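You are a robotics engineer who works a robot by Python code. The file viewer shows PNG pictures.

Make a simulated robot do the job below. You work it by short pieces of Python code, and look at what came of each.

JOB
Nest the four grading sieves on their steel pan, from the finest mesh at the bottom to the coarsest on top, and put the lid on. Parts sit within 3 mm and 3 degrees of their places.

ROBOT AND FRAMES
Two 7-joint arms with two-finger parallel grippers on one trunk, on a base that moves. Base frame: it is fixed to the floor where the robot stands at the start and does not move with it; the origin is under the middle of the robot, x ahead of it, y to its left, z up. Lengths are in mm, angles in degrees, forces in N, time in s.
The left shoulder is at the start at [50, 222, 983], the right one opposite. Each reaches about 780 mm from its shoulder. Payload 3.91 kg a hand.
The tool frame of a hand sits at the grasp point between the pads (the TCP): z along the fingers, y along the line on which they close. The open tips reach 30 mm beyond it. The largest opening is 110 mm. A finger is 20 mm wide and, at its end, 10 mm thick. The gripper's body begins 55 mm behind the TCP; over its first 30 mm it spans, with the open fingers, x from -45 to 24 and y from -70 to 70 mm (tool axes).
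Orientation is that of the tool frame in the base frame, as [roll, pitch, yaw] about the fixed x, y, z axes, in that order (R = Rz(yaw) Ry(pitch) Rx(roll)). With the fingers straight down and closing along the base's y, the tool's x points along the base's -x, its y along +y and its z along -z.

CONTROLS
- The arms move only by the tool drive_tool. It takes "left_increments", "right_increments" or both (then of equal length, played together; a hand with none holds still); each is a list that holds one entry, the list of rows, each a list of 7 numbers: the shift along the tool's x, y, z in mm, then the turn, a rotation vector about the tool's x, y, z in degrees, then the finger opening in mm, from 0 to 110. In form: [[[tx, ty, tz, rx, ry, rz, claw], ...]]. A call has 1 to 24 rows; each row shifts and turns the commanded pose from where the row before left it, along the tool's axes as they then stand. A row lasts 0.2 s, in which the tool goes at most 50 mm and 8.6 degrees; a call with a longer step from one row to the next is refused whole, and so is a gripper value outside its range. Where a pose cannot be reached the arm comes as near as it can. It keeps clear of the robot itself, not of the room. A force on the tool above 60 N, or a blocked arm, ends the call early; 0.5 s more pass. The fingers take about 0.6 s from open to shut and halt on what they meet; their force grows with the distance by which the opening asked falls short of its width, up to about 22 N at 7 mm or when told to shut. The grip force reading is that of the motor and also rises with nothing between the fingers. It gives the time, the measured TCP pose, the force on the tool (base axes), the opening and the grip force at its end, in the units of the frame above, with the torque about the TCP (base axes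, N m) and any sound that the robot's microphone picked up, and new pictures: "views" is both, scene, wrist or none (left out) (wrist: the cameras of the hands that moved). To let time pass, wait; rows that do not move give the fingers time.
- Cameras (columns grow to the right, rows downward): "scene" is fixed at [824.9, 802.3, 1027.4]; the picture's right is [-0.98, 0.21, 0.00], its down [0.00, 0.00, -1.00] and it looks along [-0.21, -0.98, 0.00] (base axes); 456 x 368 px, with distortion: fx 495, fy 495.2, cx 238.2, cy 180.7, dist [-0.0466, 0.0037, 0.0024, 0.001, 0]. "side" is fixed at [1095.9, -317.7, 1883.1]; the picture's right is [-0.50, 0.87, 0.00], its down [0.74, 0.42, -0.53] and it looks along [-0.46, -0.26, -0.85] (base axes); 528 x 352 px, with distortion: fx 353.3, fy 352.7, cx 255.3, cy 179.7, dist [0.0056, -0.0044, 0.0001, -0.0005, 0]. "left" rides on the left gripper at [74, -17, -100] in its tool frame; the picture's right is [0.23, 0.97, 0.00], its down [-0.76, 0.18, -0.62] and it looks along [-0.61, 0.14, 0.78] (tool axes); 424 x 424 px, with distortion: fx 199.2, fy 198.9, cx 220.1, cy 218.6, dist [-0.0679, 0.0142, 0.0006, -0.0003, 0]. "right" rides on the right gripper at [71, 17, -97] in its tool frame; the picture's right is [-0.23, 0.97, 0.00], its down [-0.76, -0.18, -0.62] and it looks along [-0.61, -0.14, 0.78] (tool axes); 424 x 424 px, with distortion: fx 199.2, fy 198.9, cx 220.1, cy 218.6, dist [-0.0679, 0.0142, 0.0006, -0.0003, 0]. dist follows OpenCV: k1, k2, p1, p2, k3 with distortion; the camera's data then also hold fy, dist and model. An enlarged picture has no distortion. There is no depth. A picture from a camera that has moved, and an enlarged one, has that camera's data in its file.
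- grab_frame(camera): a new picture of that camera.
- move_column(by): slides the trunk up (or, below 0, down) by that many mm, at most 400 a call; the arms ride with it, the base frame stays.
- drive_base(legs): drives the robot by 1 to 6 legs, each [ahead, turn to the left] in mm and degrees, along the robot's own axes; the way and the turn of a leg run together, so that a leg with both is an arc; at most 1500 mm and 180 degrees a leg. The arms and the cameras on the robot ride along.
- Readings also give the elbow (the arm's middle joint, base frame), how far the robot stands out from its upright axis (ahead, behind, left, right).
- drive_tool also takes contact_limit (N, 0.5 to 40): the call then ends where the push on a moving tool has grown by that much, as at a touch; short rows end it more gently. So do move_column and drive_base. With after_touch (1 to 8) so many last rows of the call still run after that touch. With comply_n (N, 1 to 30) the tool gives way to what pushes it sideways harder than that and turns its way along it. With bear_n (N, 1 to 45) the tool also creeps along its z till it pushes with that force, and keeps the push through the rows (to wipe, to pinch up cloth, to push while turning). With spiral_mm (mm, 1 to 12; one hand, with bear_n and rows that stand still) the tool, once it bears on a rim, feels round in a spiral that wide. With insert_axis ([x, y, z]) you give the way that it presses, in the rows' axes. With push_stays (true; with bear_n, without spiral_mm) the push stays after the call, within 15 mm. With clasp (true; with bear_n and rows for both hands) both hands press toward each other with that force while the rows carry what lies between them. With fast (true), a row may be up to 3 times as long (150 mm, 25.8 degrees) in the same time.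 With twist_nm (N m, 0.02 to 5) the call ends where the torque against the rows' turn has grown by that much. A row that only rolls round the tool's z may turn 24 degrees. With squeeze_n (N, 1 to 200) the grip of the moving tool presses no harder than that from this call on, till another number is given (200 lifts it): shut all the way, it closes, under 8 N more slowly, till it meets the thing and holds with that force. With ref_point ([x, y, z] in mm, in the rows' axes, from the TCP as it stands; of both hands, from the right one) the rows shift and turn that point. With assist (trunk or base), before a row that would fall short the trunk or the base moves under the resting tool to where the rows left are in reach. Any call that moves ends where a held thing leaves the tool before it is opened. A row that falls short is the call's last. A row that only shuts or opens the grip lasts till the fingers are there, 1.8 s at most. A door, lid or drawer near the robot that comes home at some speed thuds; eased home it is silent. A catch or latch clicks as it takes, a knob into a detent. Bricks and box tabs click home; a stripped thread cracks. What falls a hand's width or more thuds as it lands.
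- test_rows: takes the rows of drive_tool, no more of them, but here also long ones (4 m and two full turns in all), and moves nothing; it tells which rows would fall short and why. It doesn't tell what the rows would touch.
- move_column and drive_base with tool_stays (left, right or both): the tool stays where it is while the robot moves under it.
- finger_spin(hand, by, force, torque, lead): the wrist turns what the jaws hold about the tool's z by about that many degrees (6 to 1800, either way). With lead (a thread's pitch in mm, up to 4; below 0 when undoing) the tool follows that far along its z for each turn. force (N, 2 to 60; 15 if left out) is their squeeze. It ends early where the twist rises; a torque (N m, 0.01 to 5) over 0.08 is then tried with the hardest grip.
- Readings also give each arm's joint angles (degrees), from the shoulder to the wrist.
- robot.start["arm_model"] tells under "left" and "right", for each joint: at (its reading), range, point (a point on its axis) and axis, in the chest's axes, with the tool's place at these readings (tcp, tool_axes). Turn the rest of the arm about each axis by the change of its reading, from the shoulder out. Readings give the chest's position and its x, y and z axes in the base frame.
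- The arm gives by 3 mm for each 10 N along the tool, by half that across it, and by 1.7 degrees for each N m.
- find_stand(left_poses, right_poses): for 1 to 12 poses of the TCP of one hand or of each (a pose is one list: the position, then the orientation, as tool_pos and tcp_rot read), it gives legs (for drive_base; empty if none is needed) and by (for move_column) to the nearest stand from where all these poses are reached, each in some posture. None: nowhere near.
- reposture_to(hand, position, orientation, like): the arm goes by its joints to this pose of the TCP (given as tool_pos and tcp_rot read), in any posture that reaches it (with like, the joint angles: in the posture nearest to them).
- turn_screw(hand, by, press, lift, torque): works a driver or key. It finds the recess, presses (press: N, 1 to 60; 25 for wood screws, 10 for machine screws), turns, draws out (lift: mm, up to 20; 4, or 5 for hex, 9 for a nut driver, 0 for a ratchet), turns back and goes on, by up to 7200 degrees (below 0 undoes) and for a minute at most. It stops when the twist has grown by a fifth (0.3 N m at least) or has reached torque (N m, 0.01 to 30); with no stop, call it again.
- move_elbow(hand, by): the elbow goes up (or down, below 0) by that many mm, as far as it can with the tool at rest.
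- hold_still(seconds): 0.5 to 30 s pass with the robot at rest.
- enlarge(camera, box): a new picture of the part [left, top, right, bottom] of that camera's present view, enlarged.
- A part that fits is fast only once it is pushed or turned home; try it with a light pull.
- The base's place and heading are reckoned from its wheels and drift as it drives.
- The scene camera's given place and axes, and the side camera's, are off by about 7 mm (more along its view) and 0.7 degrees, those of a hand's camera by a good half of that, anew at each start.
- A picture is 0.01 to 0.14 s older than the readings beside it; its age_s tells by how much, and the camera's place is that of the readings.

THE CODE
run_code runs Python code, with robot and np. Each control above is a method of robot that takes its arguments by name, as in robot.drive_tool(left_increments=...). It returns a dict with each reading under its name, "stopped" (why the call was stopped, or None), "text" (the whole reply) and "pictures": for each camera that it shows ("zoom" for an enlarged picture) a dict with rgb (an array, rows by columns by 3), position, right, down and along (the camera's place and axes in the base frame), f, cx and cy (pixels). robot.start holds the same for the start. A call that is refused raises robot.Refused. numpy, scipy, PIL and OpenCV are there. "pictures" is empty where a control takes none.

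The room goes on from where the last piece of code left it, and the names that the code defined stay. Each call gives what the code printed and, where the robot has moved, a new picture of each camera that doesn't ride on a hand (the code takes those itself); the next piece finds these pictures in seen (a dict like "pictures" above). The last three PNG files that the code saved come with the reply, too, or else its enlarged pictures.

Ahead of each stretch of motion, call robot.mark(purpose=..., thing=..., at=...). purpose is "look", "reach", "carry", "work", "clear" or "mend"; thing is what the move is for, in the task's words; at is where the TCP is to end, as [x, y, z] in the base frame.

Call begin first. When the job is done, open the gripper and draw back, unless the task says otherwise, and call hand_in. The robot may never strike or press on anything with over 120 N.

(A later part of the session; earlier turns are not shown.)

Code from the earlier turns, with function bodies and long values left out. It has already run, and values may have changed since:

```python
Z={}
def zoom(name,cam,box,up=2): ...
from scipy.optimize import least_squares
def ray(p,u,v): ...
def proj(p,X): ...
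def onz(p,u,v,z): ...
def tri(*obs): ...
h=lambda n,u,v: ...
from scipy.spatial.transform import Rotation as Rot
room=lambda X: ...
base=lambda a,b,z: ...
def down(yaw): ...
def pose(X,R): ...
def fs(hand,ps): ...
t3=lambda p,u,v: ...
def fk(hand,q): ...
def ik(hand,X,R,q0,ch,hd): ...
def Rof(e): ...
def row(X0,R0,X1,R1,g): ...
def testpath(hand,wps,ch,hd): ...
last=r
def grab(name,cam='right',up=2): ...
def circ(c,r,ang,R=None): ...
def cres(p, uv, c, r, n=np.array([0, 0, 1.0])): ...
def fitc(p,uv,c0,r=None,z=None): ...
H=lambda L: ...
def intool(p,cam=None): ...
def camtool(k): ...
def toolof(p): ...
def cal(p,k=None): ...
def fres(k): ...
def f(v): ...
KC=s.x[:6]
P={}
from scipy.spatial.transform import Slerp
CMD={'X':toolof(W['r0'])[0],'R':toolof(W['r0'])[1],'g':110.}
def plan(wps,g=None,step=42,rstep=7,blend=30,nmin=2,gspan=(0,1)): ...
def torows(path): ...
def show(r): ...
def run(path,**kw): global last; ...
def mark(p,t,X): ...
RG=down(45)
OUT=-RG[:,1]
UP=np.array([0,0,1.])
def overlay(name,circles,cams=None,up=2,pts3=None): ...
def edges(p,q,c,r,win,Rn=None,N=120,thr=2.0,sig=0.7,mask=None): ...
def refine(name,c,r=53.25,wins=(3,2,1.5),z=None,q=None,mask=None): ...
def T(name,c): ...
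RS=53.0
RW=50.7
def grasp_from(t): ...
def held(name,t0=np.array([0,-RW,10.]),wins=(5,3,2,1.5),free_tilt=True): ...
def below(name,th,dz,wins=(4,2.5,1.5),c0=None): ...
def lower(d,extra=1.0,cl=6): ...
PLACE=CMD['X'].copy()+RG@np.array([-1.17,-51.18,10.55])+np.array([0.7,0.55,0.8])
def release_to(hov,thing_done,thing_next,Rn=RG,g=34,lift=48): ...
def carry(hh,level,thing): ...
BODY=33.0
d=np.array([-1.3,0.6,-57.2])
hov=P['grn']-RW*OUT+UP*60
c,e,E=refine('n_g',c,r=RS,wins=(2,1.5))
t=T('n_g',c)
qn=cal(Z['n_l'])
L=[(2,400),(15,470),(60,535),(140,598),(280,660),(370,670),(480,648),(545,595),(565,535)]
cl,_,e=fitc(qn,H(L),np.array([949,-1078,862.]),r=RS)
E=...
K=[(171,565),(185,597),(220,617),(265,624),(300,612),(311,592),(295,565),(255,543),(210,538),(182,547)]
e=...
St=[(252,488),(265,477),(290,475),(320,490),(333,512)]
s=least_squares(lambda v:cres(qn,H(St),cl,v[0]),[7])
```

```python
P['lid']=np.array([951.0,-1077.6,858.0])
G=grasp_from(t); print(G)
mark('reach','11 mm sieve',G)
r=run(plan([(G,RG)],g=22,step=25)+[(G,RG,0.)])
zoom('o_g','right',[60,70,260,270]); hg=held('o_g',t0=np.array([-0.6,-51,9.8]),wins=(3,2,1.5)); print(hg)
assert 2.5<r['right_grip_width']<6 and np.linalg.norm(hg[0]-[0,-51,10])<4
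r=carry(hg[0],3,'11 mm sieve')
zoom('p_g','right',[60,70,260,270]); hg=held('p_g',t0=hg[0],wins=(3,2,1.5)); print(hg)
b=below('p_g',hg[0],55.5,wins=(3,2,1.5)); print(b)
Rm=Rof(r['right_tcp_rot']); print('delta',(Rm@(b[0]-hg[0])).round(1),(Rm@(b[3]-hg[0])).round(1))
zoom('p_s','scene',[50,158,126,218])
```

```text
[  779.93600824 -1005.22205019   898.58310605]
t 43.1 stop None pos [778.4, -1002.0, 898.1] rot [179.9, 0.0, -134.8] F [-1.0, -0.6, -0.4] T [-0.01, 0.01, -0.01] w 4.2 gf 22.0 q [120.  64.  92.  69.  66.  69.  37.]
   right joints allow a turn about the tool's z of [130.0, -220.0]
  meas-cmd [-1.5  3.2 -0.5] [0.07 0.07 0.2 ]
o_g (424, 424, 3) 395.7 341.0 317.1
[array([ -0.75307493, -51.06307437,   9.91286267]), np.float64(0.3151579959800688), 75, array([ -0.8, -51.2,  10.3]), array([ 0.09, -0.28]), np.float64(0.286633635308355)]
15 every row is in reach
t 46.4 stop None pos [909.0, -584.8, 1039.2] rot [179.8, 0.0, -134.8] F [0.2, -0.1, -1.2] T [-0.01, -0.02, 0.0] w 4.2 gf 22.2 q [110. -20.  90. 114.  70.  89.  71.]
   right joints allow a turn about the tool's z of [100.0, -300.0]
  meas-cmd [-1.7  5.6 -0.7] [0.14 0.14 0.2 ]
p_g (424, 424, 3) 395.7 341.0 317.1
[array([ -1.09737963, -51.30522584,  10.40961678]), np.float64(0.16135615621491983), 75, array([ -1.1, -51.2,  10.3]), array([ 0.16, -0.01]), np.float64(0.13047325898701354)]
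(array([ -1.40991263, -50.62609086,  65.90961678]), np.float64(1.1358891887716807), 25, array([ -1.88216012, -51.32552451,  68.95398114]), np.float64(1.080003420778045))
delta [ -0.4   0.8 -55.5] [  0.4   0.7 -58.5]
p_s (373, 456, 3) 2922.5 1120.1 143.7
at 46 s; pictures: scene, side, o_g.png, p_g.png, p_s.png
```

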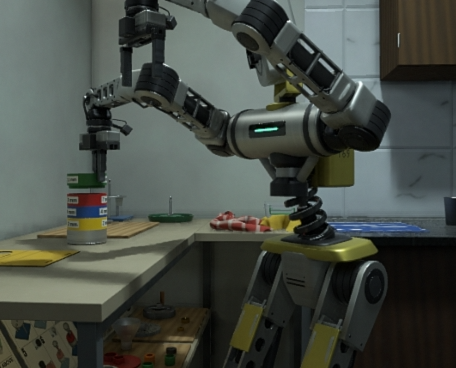

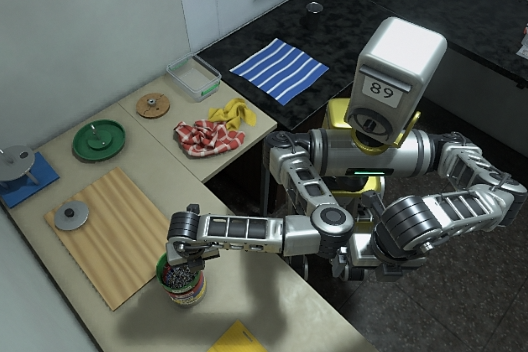

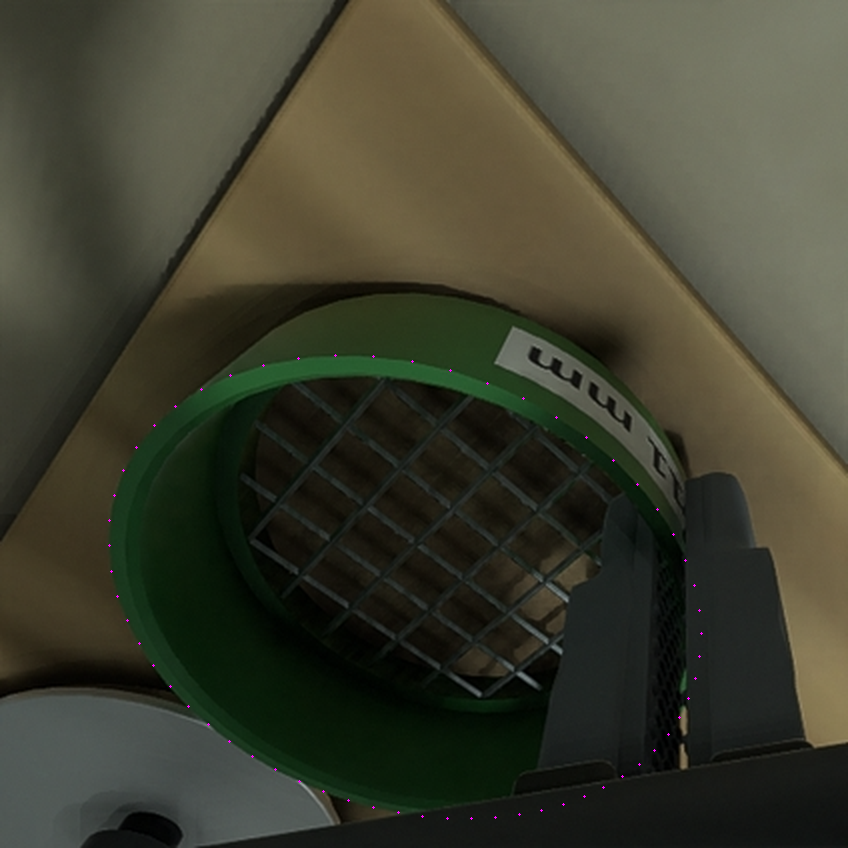

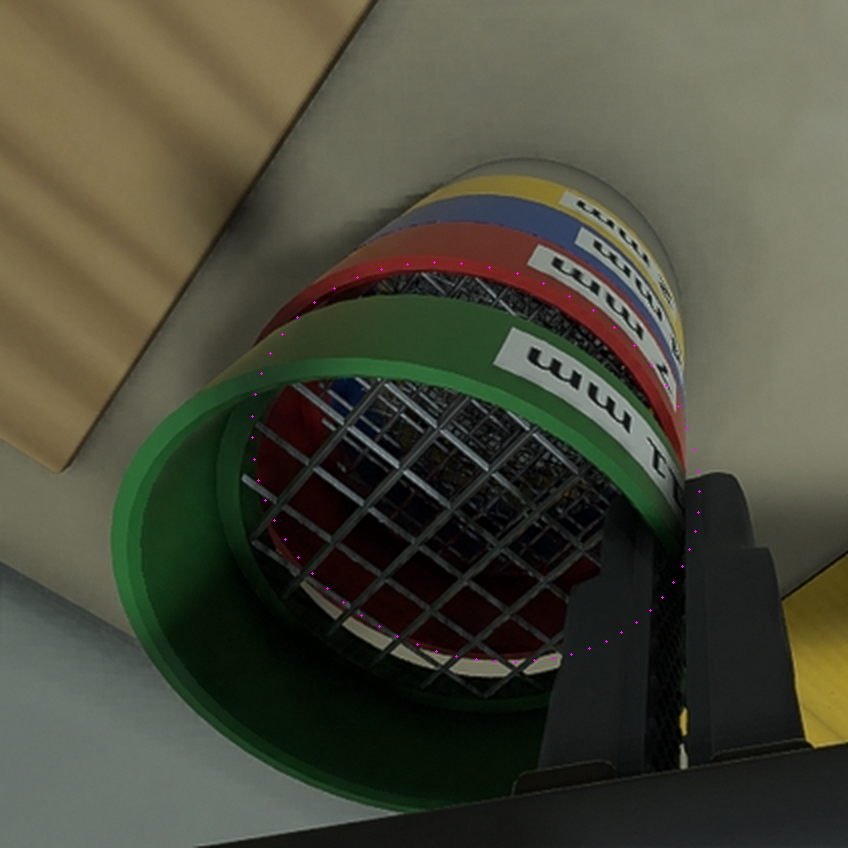

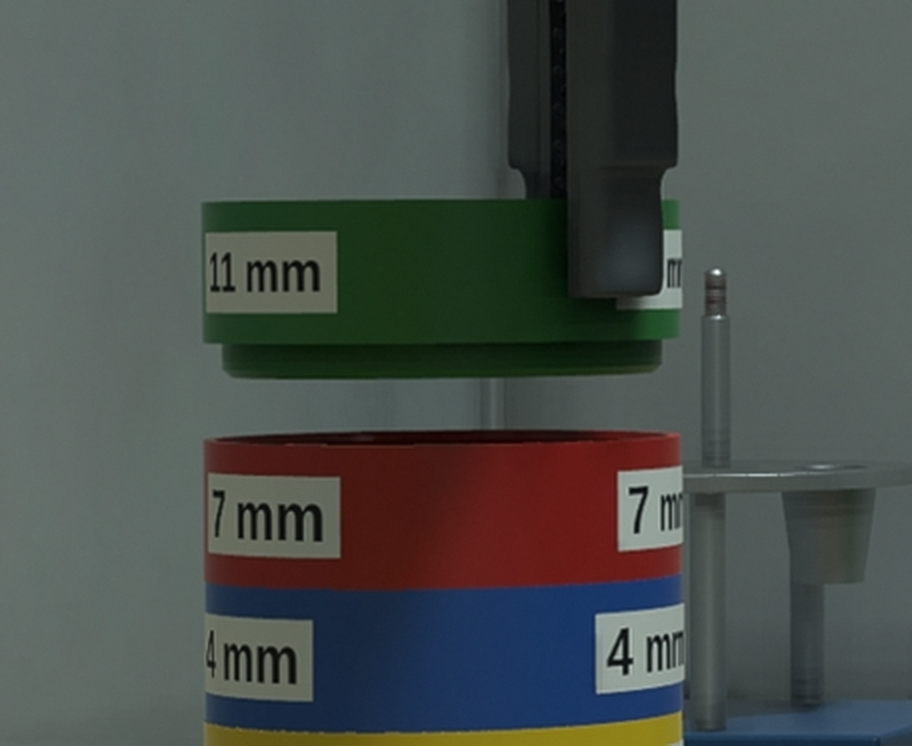

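```python
q=intool(Z['p_g'],camtool(KC))
L=[(256,342),(290,302),(350,268),(430,256),(510,269),(580,308),(640,362),(685,455),(300,574),(400,638),(480,659),(550,654)]
c0,_,e=fitc(q,H(L),hg[0]+[0,0,55],r=RS); print(c0,e,(Rm@(c0-hg[0])).round(1))
b=below('p_g',hg[0],55.2,wins=(1.5,1.2),c0=c0); print(b,(Rm@(b[0]-hg[0])).round(1),(Rm@(b[3]-hg[0])).round(1))
```

```text
[  0.65459263 -53.14234978  65.22212766] 0.51401317904153 [ -0.1  -2.4 -54.8]
(array([  0.70921927, -53.5605611 ,  65.60961678]), np.float64(0.1400556323095929), 40, array([  0.76629066, -53.45946763,  65.19619704]), np.float64(0.12845971234133985)) [  0.2  -2.7 -55.2] [  0.1  -2.7 -54.8]
at 46 s; pictures: p_g.png
```

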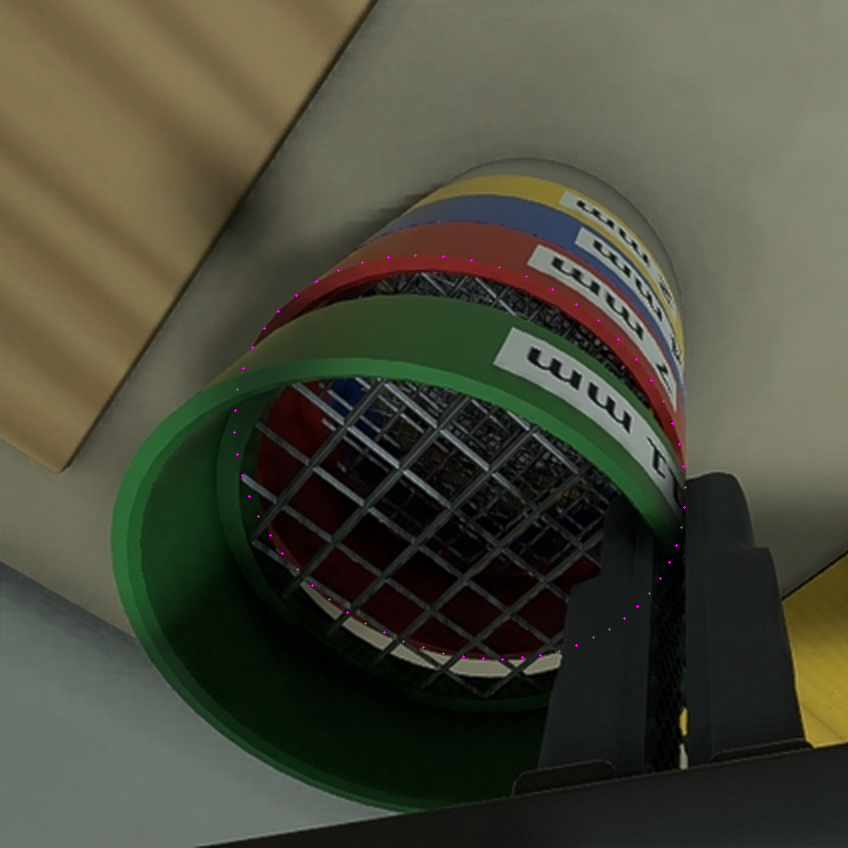

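```python
d=np.array([0.1,-2.5,-55.3])
mark('carry','11 mm sieve',CMD['X']+d+UP*BODY)
r=lower(d,extra=1.8)
zoom('q_s','scene',[50,165,126,225])
```

```text
t 48.1 stop None pos [909.2, -588.4, 1016.0] rot [179.9, 0.0, -134.8] F [0.4, 0.0, -1.4] T [0.03, 0.02, -0.02] w 4.2 gf 21.9 q [108. -19.  92. 115.  73.  86.  70.]
   right joints allow a turn about the tool's z of [100.0, -300.0]
  meas-cmd [-1.6  4.5  0.2] [0.07 0.07 0.2 ]
q_s (373, 456, 3) 2922.5 1120.1 102.4
at 48 s; pictures: scene, side, q_s.png
```

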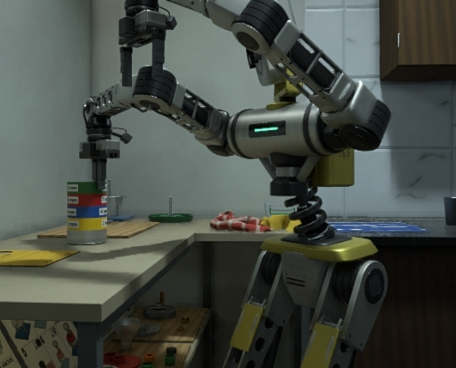

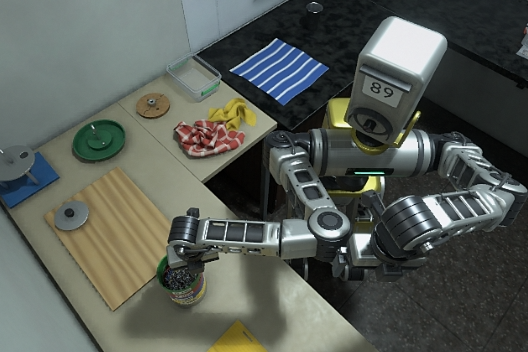

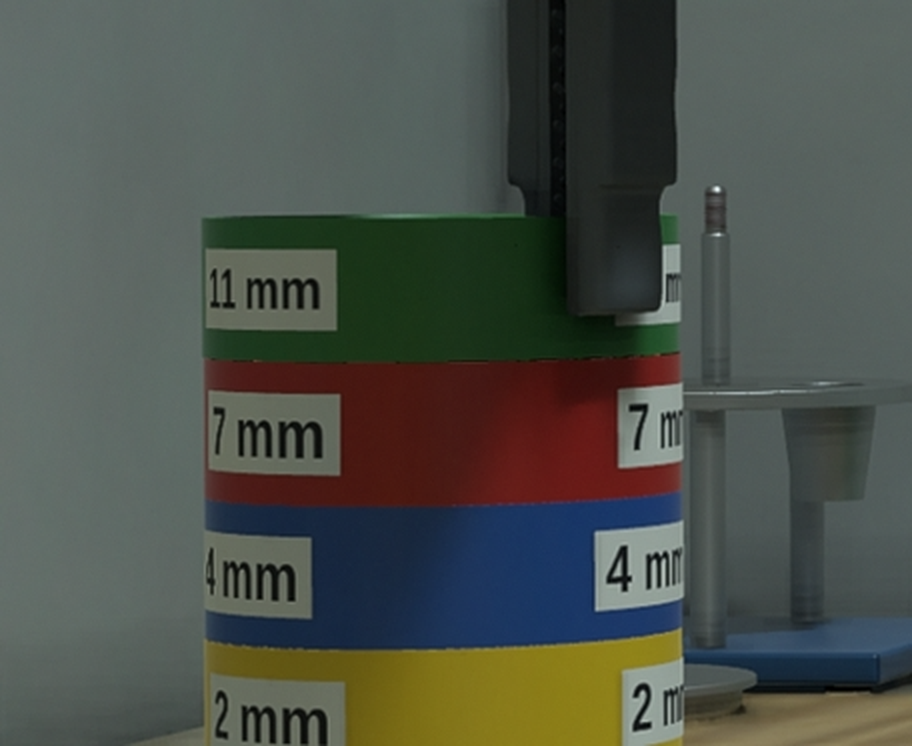

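```python
zoom('q_g','right',[60,70,260,270]); hg=held('q_g',t0=hg[0],wins=(2,1.5)); print(hg)
Xp,Rp=toolof(Z['q_g']); TOP_cam=Xp+Rp@hg[0]; TOP_cmd=CMD['X']+RG@hg[0]; print(TOP_cam,TOP_cmd)
RL=lambda a,tl=30:down(a+180)@Rot.from_euler('y',tl,degrees=True).as_matrix()
KZ=21.
Rl=RL(-55); knob=P['lid']+UP*16.5; GL=knob-KZ*Rl[:,2]; print(GL,Rl[:,2])
X=CMD['X']
for a2 in (-55,-30,-10,10):
    R2=RL(a2); PL=TOP_cmd+UP*(3+16.5)-KZ*R2[:,2]
    wps=[(X+UP*52,RG),(GL+UP*45,Rl),(GL,Rl),(GL+UP*60,Rl),(PL+UP*45+[0,-120,0],R2),(PL+UP*30,R2),(PL,R2),(PL+UP*70,R2)]
    print(a2,robot.test_rows(right_increments=[torows([(a,b,40) for a,b in wps])])['text'])
    q=np.array(last['right_joint angles'])
    for Xw,Rw in wps:
        q,e,el=ik('right',Xw,Rw,q,np.array(last['chest position']),29.9); print('   ',q.round(),round(e,1),el.round())
```

```text
q_g (424, 424, 3) 395.7 341.0 317.1
[array([ -1.08642819, -51.22971715,  10.27837495]), np.float64(0.1345177694674587), 74, array([ -1.1, -51.2,  10.3]), array([ 0.14, -0.05]), np.float64(0.10601340876314971)]
[ 949.48895779 -626.77471407 1006.30813011] [ 947.8350039  -628.37922846 1005.48448772]
[  944.97744742 -1068.99890353   892.68653348] [ 0.28678822 -0.40957602 -0.8660254 ]
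-55 every row is in reach
    [113. -19.  88. 112.  66.  91.  71.] 0.0 [ 767. -343. 1245.]
    [110.  63. 101.  48.  77.  48. -29.] 0.0 [ 809. -722. 1168.]
    [103.  66. 113.  46.  75.  42. -29.] 0.0 [ 804. -731. 1148.]
    [112.  62.  98.  49.  78.  49. -29.] 0.0 [ 809. -720. 1175.]
    [119.  -8.  89. 113.  73.  56. -23.] 0.0 [ 790. -391. 1274.]
    [142. -22. 122. 119.  39.  36.  17.] 0.0 [ 685. -367. 1347.]
    [140. -20. 125. 121.  42.  30.  16.] 0.0 [ 698. -371. 1343.]
    [148. -22. 121. 116.  30.  41.  23.] 0.0 [ 666. -378. 1364.]
-30 every row is in reach
    [113. -19.  88. 112.  66.  91.  71.] 0.0 [ 767. -343. 1245.]
    [110.  63. 101.  48.  77.  48. -29.] 0.0 [ 809. -722. 1168.]
    [103.  66. 113.  46.  75.  42. -29.] 0.0 [ 804. -731. 1148.]
    [112.  62.  98.  49.  78.  49. -29.] 0.0 [ 809. -720. 1175.]
    [132.  -3.  94. 116.  78.  53. -58.] 0.0 [ 770. -431. 1328.]
    [141. -22. 114. 126.  69.  40. -37.] 0.0 [ 689. -366. 1345.]
    [139. -19. 118. 128.  76.  35. -43.] 0.0 [ 702. -372. 1342.]
    [148. -22. 115. 122.  54.  41. -26.] 0.0 [ 663. -381. 1367.]
-10 every row is in reach
    [113. -19.  88. 112.  66.  91.  71.] 0.0 [ 767. -343. 1245.]
    [110.  63. 101.  48.  77.  48. -29.] 0.0 [ 809. -722. 1168.]
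    [103.  66. 113.  46.  75.  42. -29.] 0.0 [ 804. -731. 1148.]
    [112.  62.  98.  49.  78.  49. -29.] 0.0 [ 809. -720. 1175.]
    [141.   3.  96. 114.  76.  56. -80.] 0.0 [ 757. -476. 1359.]
    [137. -19. 106. 127.  82.  53. -70.] 0.0 [ 712. -373. 1337.]
    [134. -17. 109. 129.  90.  51. -75.] 0.0 [ 726. -376. 1329.]
    [138. -21. 100. 123.  75.  59. -64.] 0.0 [ 700. -367. 1339.]
10 every row is in reach
    [113. -19.  88. 112.  66.  91.  71.] 0.0 [ 767. -343. 1245.]
    [110.  63. 101.  48.  77.  48. -29.] 0.0 [ 809. -722. 1168.]
    [103.  66. 113.  46.  75.  42. -29.] 0.0 [ 804. -731. 1148.]
    [112.  62.  98.  49.  78.  49. -29.] 0.0 [ 809. -720. 1175.]
    [150.  10.  98. 109.  68.  59. -96.] 0.0 [ 738. -530. 1381.]
    [147.  -9. 110. 125.  77.  53. -91.] 0.0 [ 707. -434. 1377.]
    [145.  -6. 113. 127.  83.  50. -97.] 0.0 [ 722. -442. 1371.]
    [148. -12. 106. 121.  71.  59. -84.] 0.0 [ 693. -422. 1378.]
at 48 s; pictures: scene, side, q_g.png
```

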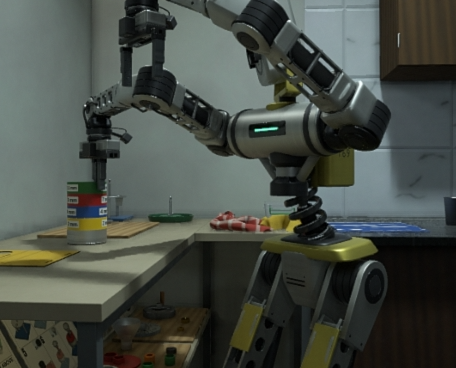

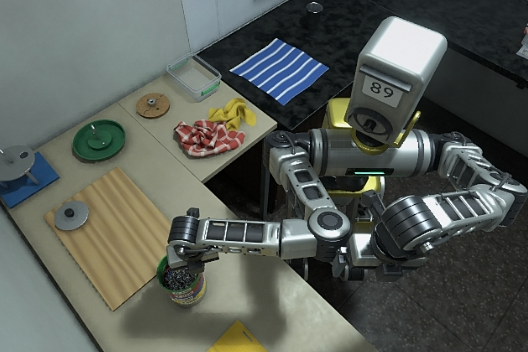

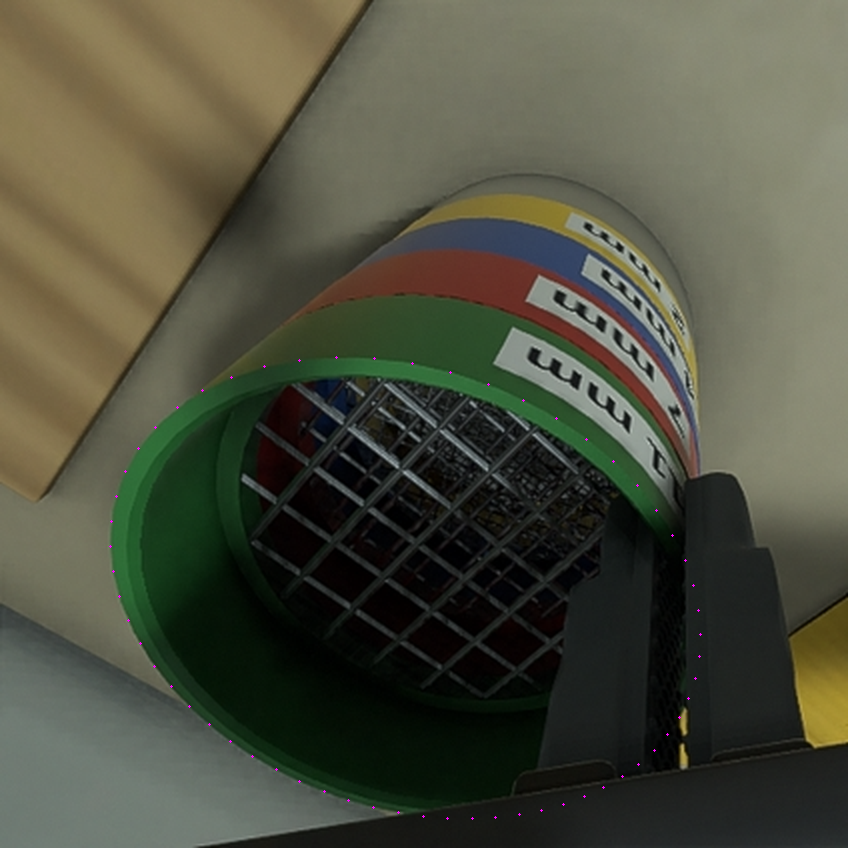

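```python
X=CMD['X'].copy(); hov=GL+UP*42
mid=Slerp([0,1],Rot.from_matrix(np.array([RG,Rl])))
p1=[(X,RG,30.)]
sav=dict(CMD); CMD['g']=30.
p2=plan([(X+UP*54,RG),(np.array([912,-730,X[2]+48]),mid(0.28).as_matrix()),(hov+UP*22,Rl),(hov,Rl)],g=54,blend=22,gspan=(0.25,0.9),rstep=7.5)
CMD.update(sav)
tr=robot.test_rows(right_increments=[torows(p1+p2)])['text']; print(len(p2),tr); assert tr.startswith('every')
print([x[0].round() for x in p2[:6]])
mark('clear','11 mm sieve',X); run(p1)
mark('reach','lid',hov); r=run(p2)
grab('r7'); zoom('s_l','right',[120,95,290,265])
c,e,E=refine('s_l',P['lid'],r=RS,wins=(8,5,3,1.5)); t=T('s_l',c); print(c,e,len(E),t); overlay('s_l',[(c,RS),(c+UP*22,12.5)])
zoom('s_s','scene',[45,175,135,250])
```

```text
16 every row is in reach
[array([ 911., -593., 1035.]), array([ 911., -599., 1064.]), array([ 911., -633., 1068.]), array([ 912., -673., 1066.]), array([ 912., -712., 1064.]), array([ 914., -750., 1057.])]
t 48.7 stop None pos [909.2, -588.3, 1016.0] rot [179.9, 0.0, -134.8] F [-0.2, -0.2, -0.3] T [0.0, 0.01, -0.02] w 30.0 gf 0.0 q [108. -19.  93. 115.  73.  86.  70.]
   left_mean force [0.21, 0.29, 0.09]
   right_mean force [0.46, -0.17, -0.37]
   right joints allow a turn about the tool's z of [100.0, -300.0]
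  meas-cmd [-1.6  4.6  0.2] [0.07 0.07 0.2 ]
t 52.5 stop None pos [945.7, -1067.5, 933.6] rot [-179.9, -30.1, -54.8] F [0.2, -0.2, -0.7] T [-0.02, -0.01, 0.02] w 54.3 gf 0.0 q [115.  63. 103.  50.  72.  45. -29.]
   right joints allow a turn about the tool's z of [200.0, -150.0]
  meas-cmd [ 0.7  1.5 -1.1] [-0.03 -0.13  0.25]
s_l (424, 424, 3) 477.9 250.2 310.0
[  950.43720185 -1077.82369156   858.54285635] 0.4176476533229012 102 [-29.40269779   2.00079695  72.47213771]
s_s (373, 456, 3) 2439.1 963.0 29.2
at 53 s; pictures: scene, side, r7.png, s_l.png, s_s.png
```

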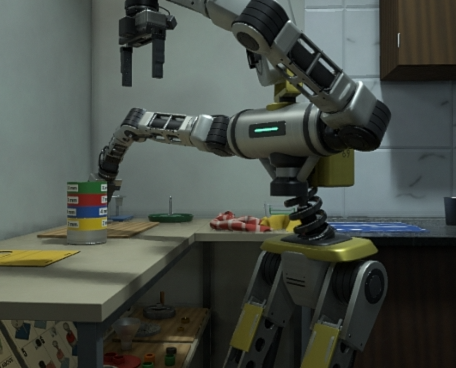

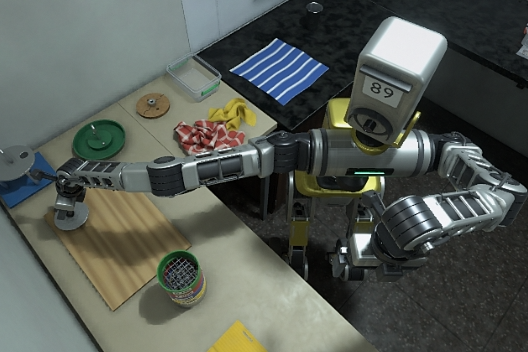

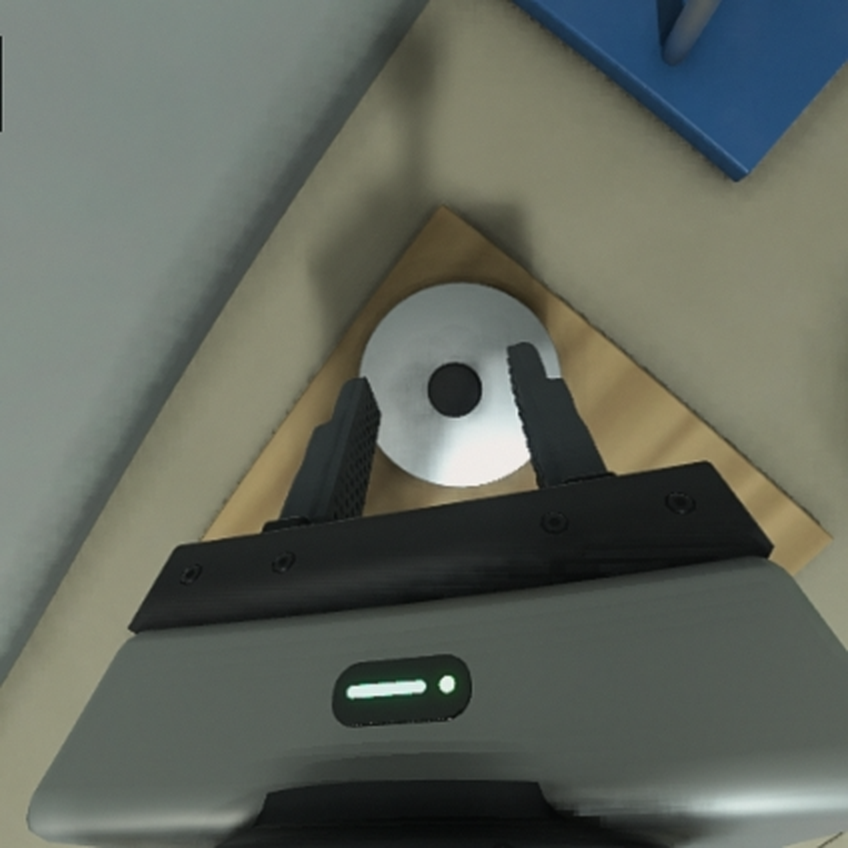

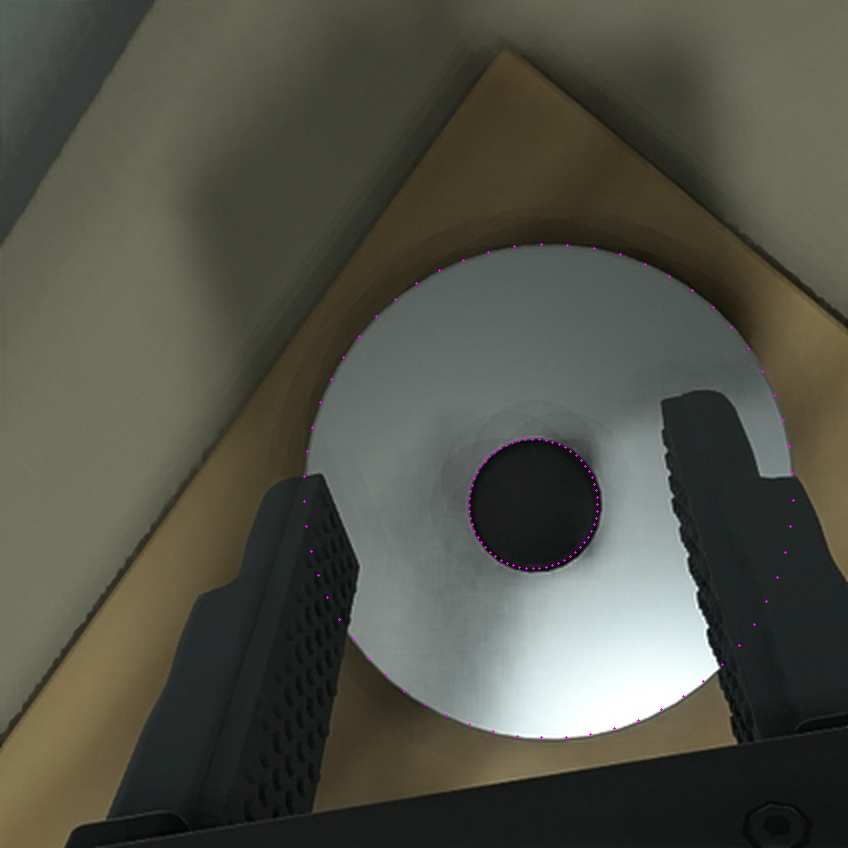

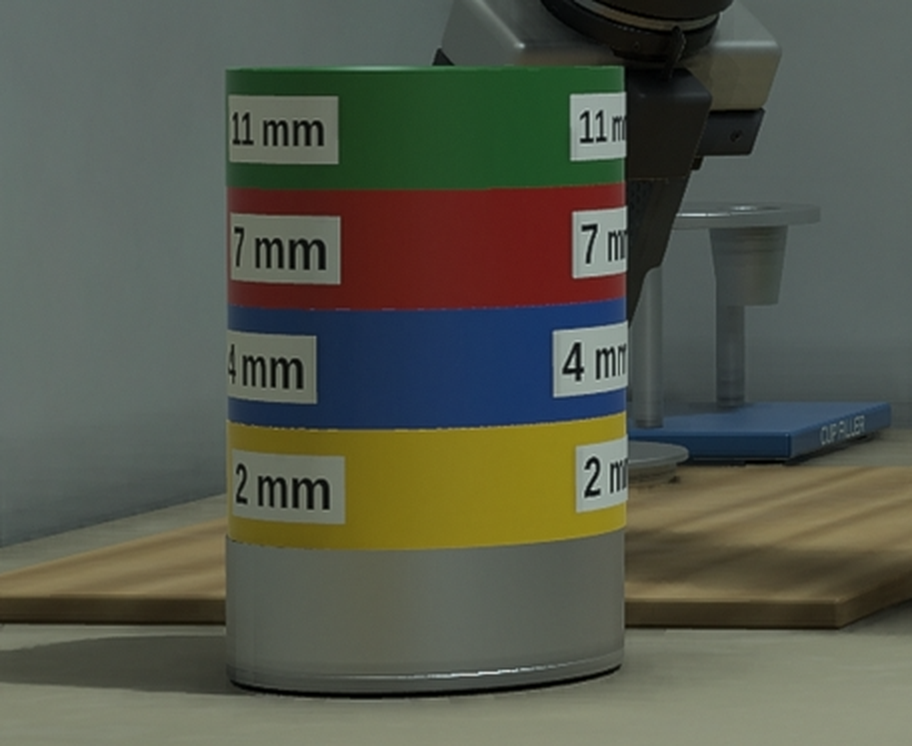

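```python
zoom('s_t','side',[140,235,230,305])
Rm=Rof(r['right_tcp_rot'])
G=CMD['X']+Rm@t+UP*17-KZ*Rl[:,2]; print(G,G-CMD['X'])
mark('reach','lid',G)
r=run(plan([(G,Rl)],g=42,step=22)+[(G,Rl,0.)])
zoom('t_l','right',[120,95,290,265])
Xp,Rp=toolof(Z['t_l'])
c,e,E=refine('t_l',Xp+Rp@(np.array([0,0,KZ]))-UP*17,r=RS,wins=(6,4,2,1.5)); tl=T('t_l',c); print(c,e,len(E),tl); overlay('t_l',[(c,RS),(c+UP*22,12.5)])
```

```text
s_t (354, 528, 3) 1786.3 618.9 -280.0
[  943.71188347 -1070.39283173   892.42499977] [ -1.26556395  -1.3939282  -42.2615337 ]
t 54.2 stop None pos [943.7, -1065.5, 892.3] rot [-180.0, -30.2, -54.8] F [-0.2, -0.3, 1.2] T [0.03, 0.0, 0.0] w 24.5 gf 21.8 q [109.  66. 113.  48.  70.  40. -30.]
   right joints allow a turn about the tool's z of [200.0, -170.0]
  meas-cmd [-0.   4.9 -0.1] [-0.16 -0.12  0.2 ]
t_l (424, 424, 3) 477.9 250.2 310.0
[  950.38819031 -1076.79463124   858.39742828] 0.578012590480699 93 [-8.01017145 -0.42484548 35.80965287]
at 54 s; pictures: scene, side, s_t.png, t_l.png
```

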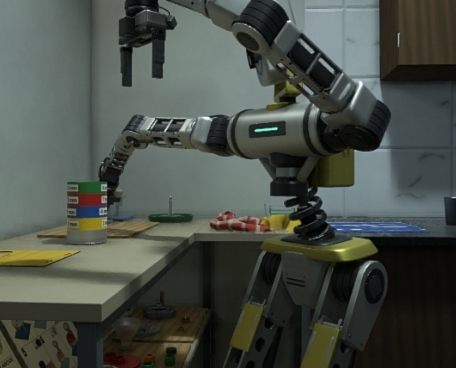

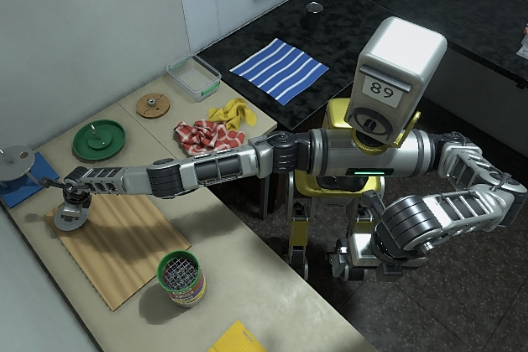

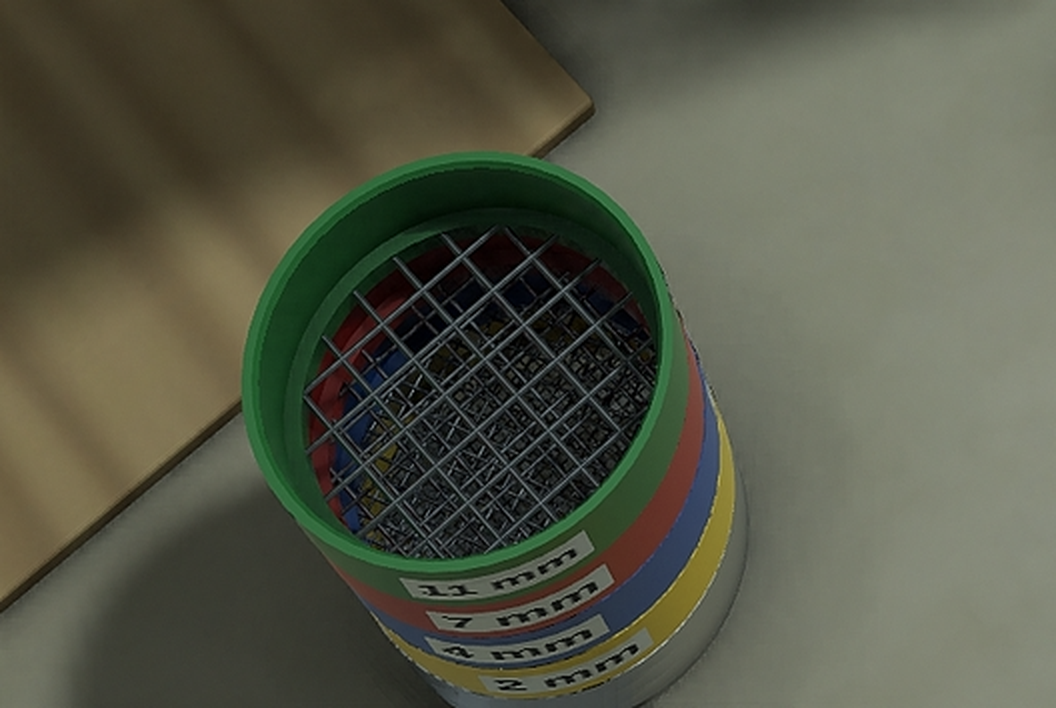

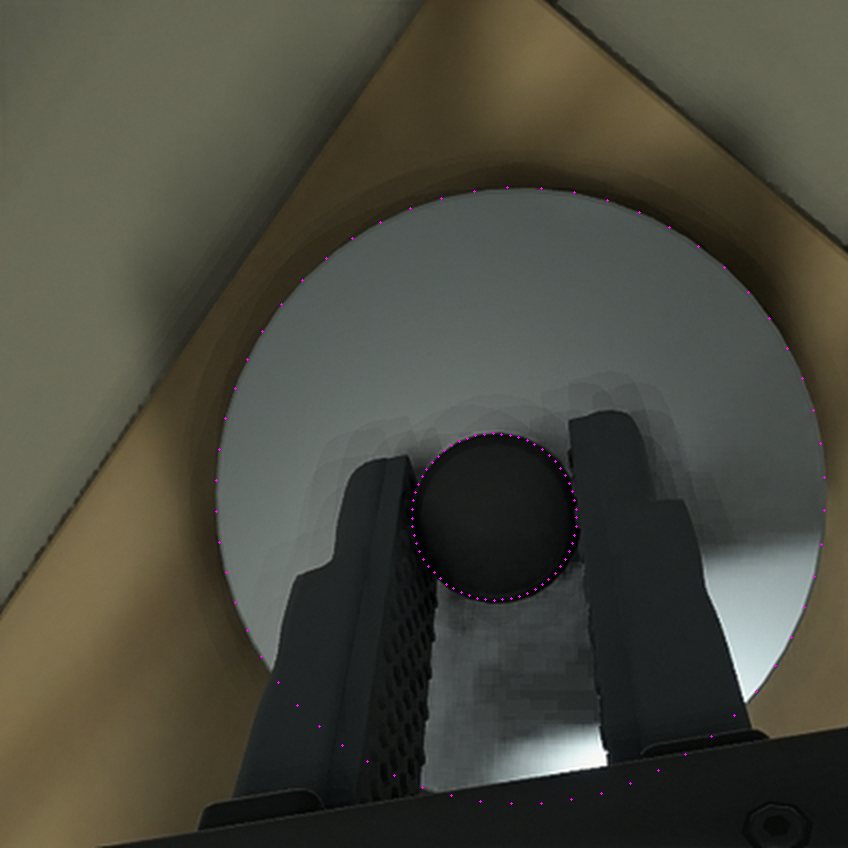

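```python
R2=RL(0)
TOP=(TOP_cam+TOP_cmd)/2
tgt=TOP+np.array([0,-35,28])-R2@tl; X=CMD['X']
wps=[(X+UP*50,Rl),(np.array([X[0]-10,-900,tgt[2]-10]),RL(-36)),(np.array([tgt[0],-790,tgt[2]+14]),RL(-20)),(tgt,R2)]
path=plan(wps,step=38,blend=28)
tr=robot.test_rows(right_increments=[torows(path)])['text']; print(len(path),tr); assert tr.startswith('every')
print([(x[0]+x[1]@tl).round() for x in path])
mark('carry','lid',TOP+UP*3-R2@tl)
r=run(path)
zoom('u_l','right',[80,85,280,285])
Xp,Rp=toolof(Z['u_l'])
c,e,E=refine('u_l',Xp+Rp@tl,r=RS,wins=(3,2,1.5)); tl2=T('u_l',c); print(c,e,len(E),tl2); overlay('u_l',[(c,RS),(TOP_cam,RS)])
zoom('u_s','scene',[50,158,126,218])
```

```text
15 every row is in reach
[array([  950., -1079.,   876.]), array([  950., -1072.,   905.]), array([  949., -1047.,   929.]), array([  948., -1016.,   950.]), array([ 946., -985.,  971.]), array([ 945., -955.,  991.]), array([ 944., -924., 1012.]), array([ 944., -890., 1027.]), array([ 945., -853., 1035.]), array([ 947., -817., 1043.]), array([ 948., -779., 1046.]), array([ 949., -742., 1042.]), array([ 949., -704., 1038.]), array([ 949., -676., 1035.]), array([ 949., -663., 1034.])]
t 57.7 stop None pos [937.0, -660.2, 1067.5] rot [180.0, -29.9, -0.1] F [-1.4, -0.6, -0.8] T [0.01, 0.02, 0.04] w 24.5 gf 22.2 q [144.  -7. 107. 124.  79.  51. -86.]
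   right joints allow a turn about the tool's z of [260.0, -110.0]
  meas-cmd [-0.7  2.8 -1.4] [ 0.   0.1 -0.1]
u_l (424, 424, 3) 400.5 298.6 285.2
[ 949.36361539 -660.795539   1031.67660761] 0.4283727374065651 75 [-8.70361816 -0.59384893 36.00347028]
u_s (373, 456, 3) 2922.5 1120.1 143.7
at 58 s; pictures: scene, side, u_l.png, u_s.png
```

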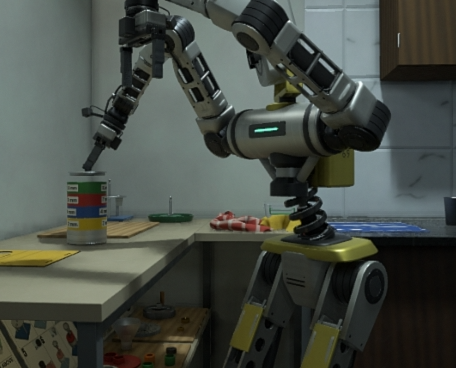

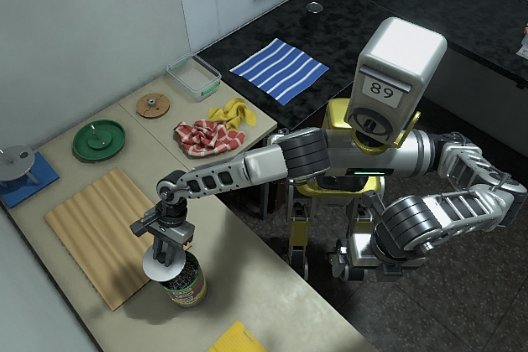

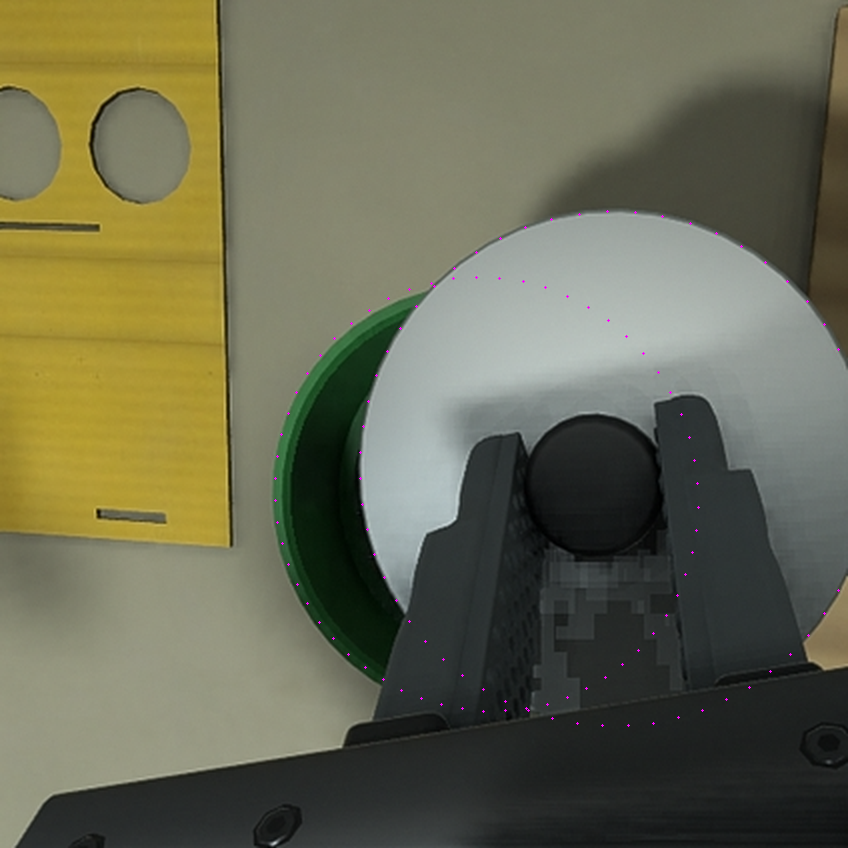

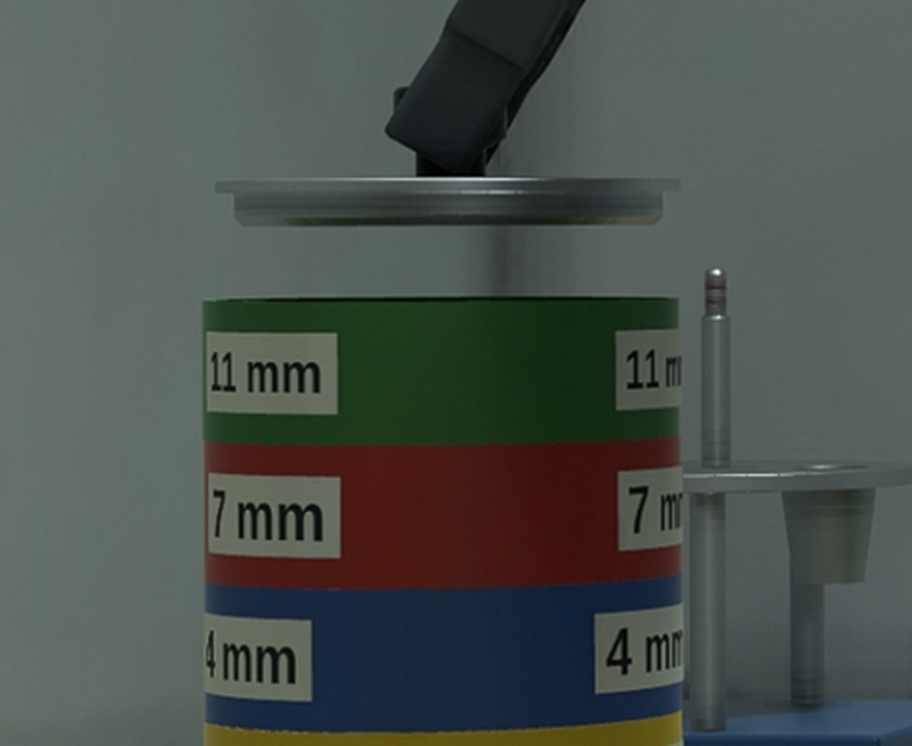

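```python
q=cal(Z['u_l'])
L=[(425,293),(370,315),(320,362),(285,425),(273,490),(285,570),(325,635),(380,680)]
cg,_,e=fitc(q,H(L),TOP_cam,r=RS,z=c[2]-27); print(cg,e,cg-c)
def mask(a):
    return np.linalg.norm((onz(q,*a,c[2])-c)[:2])<RS+2 or a[0]>215 or (a[1]>300 and a[0]>188)
for w in (2,1.5):
    E=edges(Z['u_l'],q,cg,RS,w,mask=mask); cg,_,e=fitc(q,E,cg,r=RS,z=c[2]-27)
print(cg,e,len(E),cg-c); DL=cg-c
overlay('u_l',[(c,RS),(cg,RS)])
# side camera cross-check
zoom('u_t','side',[130,235,220,305])
Lg=[(242,395),(275,285),(360,195),(490,152),(600,192),(662,280),(672,350),(640,450),(560,540),(440,574),(330,540),(262,470)]
cs,_,e=fitc(Z['s_t'],H(Lg),TOP_cam,r=RS,z=1005); cs,e,E=refine('s_t',cs,r=RS,z=1005,q=Z['s_t'],wins=(2,1.5)); print('side green',cs,e)
cl,e,E=refine('u_t',cs-DL,r=RS,z=1005+27,q=Z['u_t'],wins=(3,2,1.5)); print('side lid',cl,e,len(E),cs-cl)
overlay('u_t',[(cs,RS),(cl,RS)],cams=Z['u_t'])
# scene camera cross-check
p=Z['u_s']; a=(proj(p,np.array([cg,c]))*2+.5); print(a, 'seen', (203+679)/2,(215+680)/2)
```

```text
[ 948.23685849 -625.0953821  1004.67660761] 0.7101828081671687 [ -1.12675691  35.7001569  -27.        ]
[ 948.30205272 -624.70859941 1004.67660761] 0.0675710623700635 44 [ -1.06156267  36.08693959 -27.        ]
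u_t (354, 528, 3) 1786.3 669.4 -280.0
side green [ 952.73782715 -625.40658764 1005.        ] 0.296502919305685
side lid [ 953.3468829  -661.61765729 1032.        ] 0.5341229803389203 107 [ -0.60905575  36.21106964 -27.        ]
[[421.60909508 385.01338943]
 [430.56205471 270.07937514]] seen 441.0 447.5
at 58 s; pictures: u_l.png, u_t.png
```

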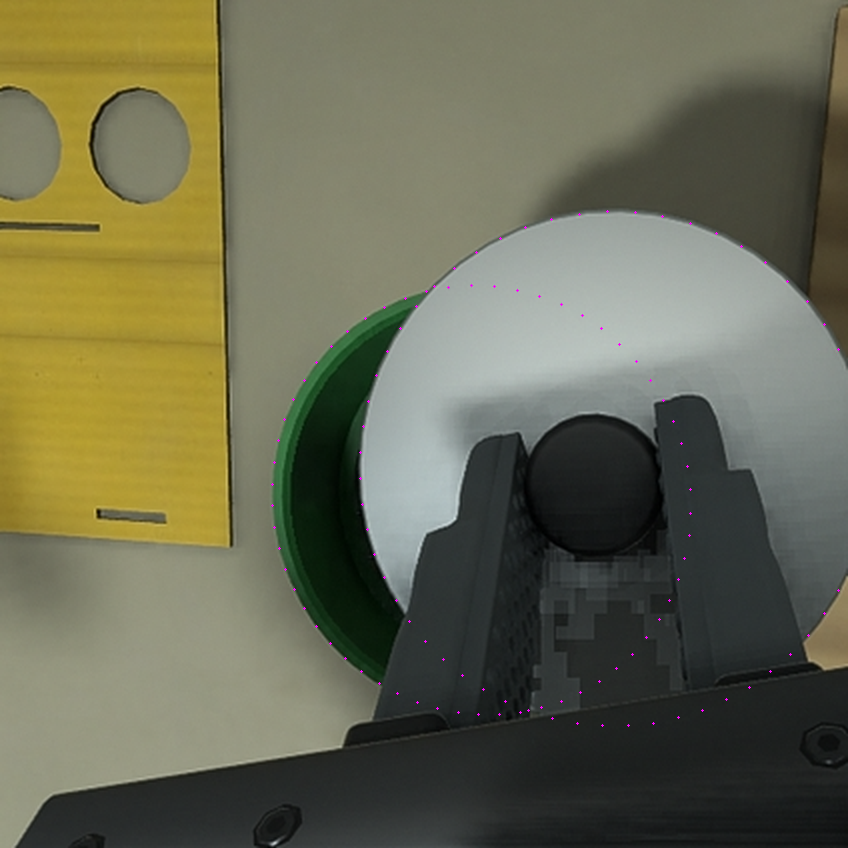

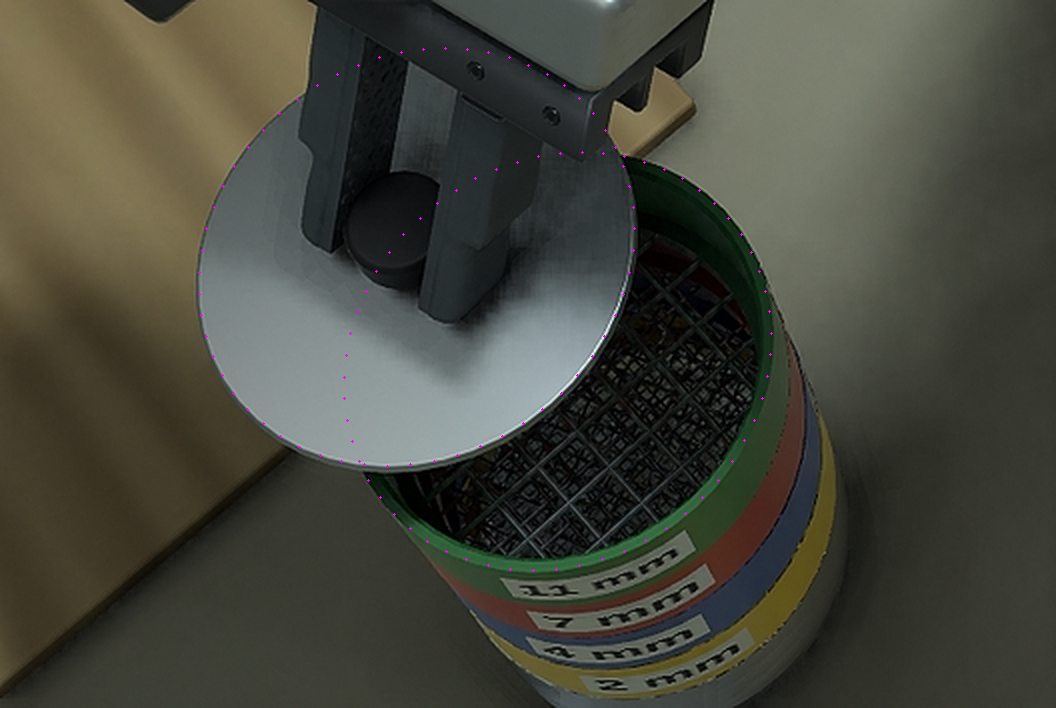

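```python
X=CMD['X'].copy(); D=np.array([-1.0,36.1,0])
mark('carry','lid',X+D-UP*25)
r=run([(X+D*.35-UP*1,R2,0.),(X+D*.8-UP*4,R2,0.),(X+D-UP*8,R2,0.),(X+D-UP*12,R2,0.)])
zoom('v_s','scene',[50,158,126,218]); zoom('v_t','side',[130,235,220,305])
cl,e,E=refine('v_t',cs+UP*15,r=RS,z=1005+15,q=Z['v_t'],wins=(3,2,1.5)); print('side lid',cl,e,len(E),cs-cl)
overlay('v_t',[(cl,RS)],cams=Z['v_t'])
```

```text
t 58.8 stop None pos [936.4, -625.9, 1056.1] rot [180.0, -29.9, -0.1] F [0.5, -0.1, -0.4] T [0.0, 0.0, -0.01] w 24.5 gf 21.8 q [143. -12. 112. 128.  83.  49. -84.]
   right joints allow a turn about the tool's z of [250.0, -110.0]
  meas-cmd [-0.3  1.  -0.8] [ 0.   0.1 -0.1]
v_s (373, 456, 3) 2922.5 1120.1 143.7
v_t (354, 528, 3) 1786.3 669.4 -280.0
side lid [ 953.29149718 -626.61561378 1020.        ] 0.7201878420827709 103 [ -0.55367003   1.20902614 -15.        ]
at 59 s; pictures: scene, side, v_s.png, v_t.png
```

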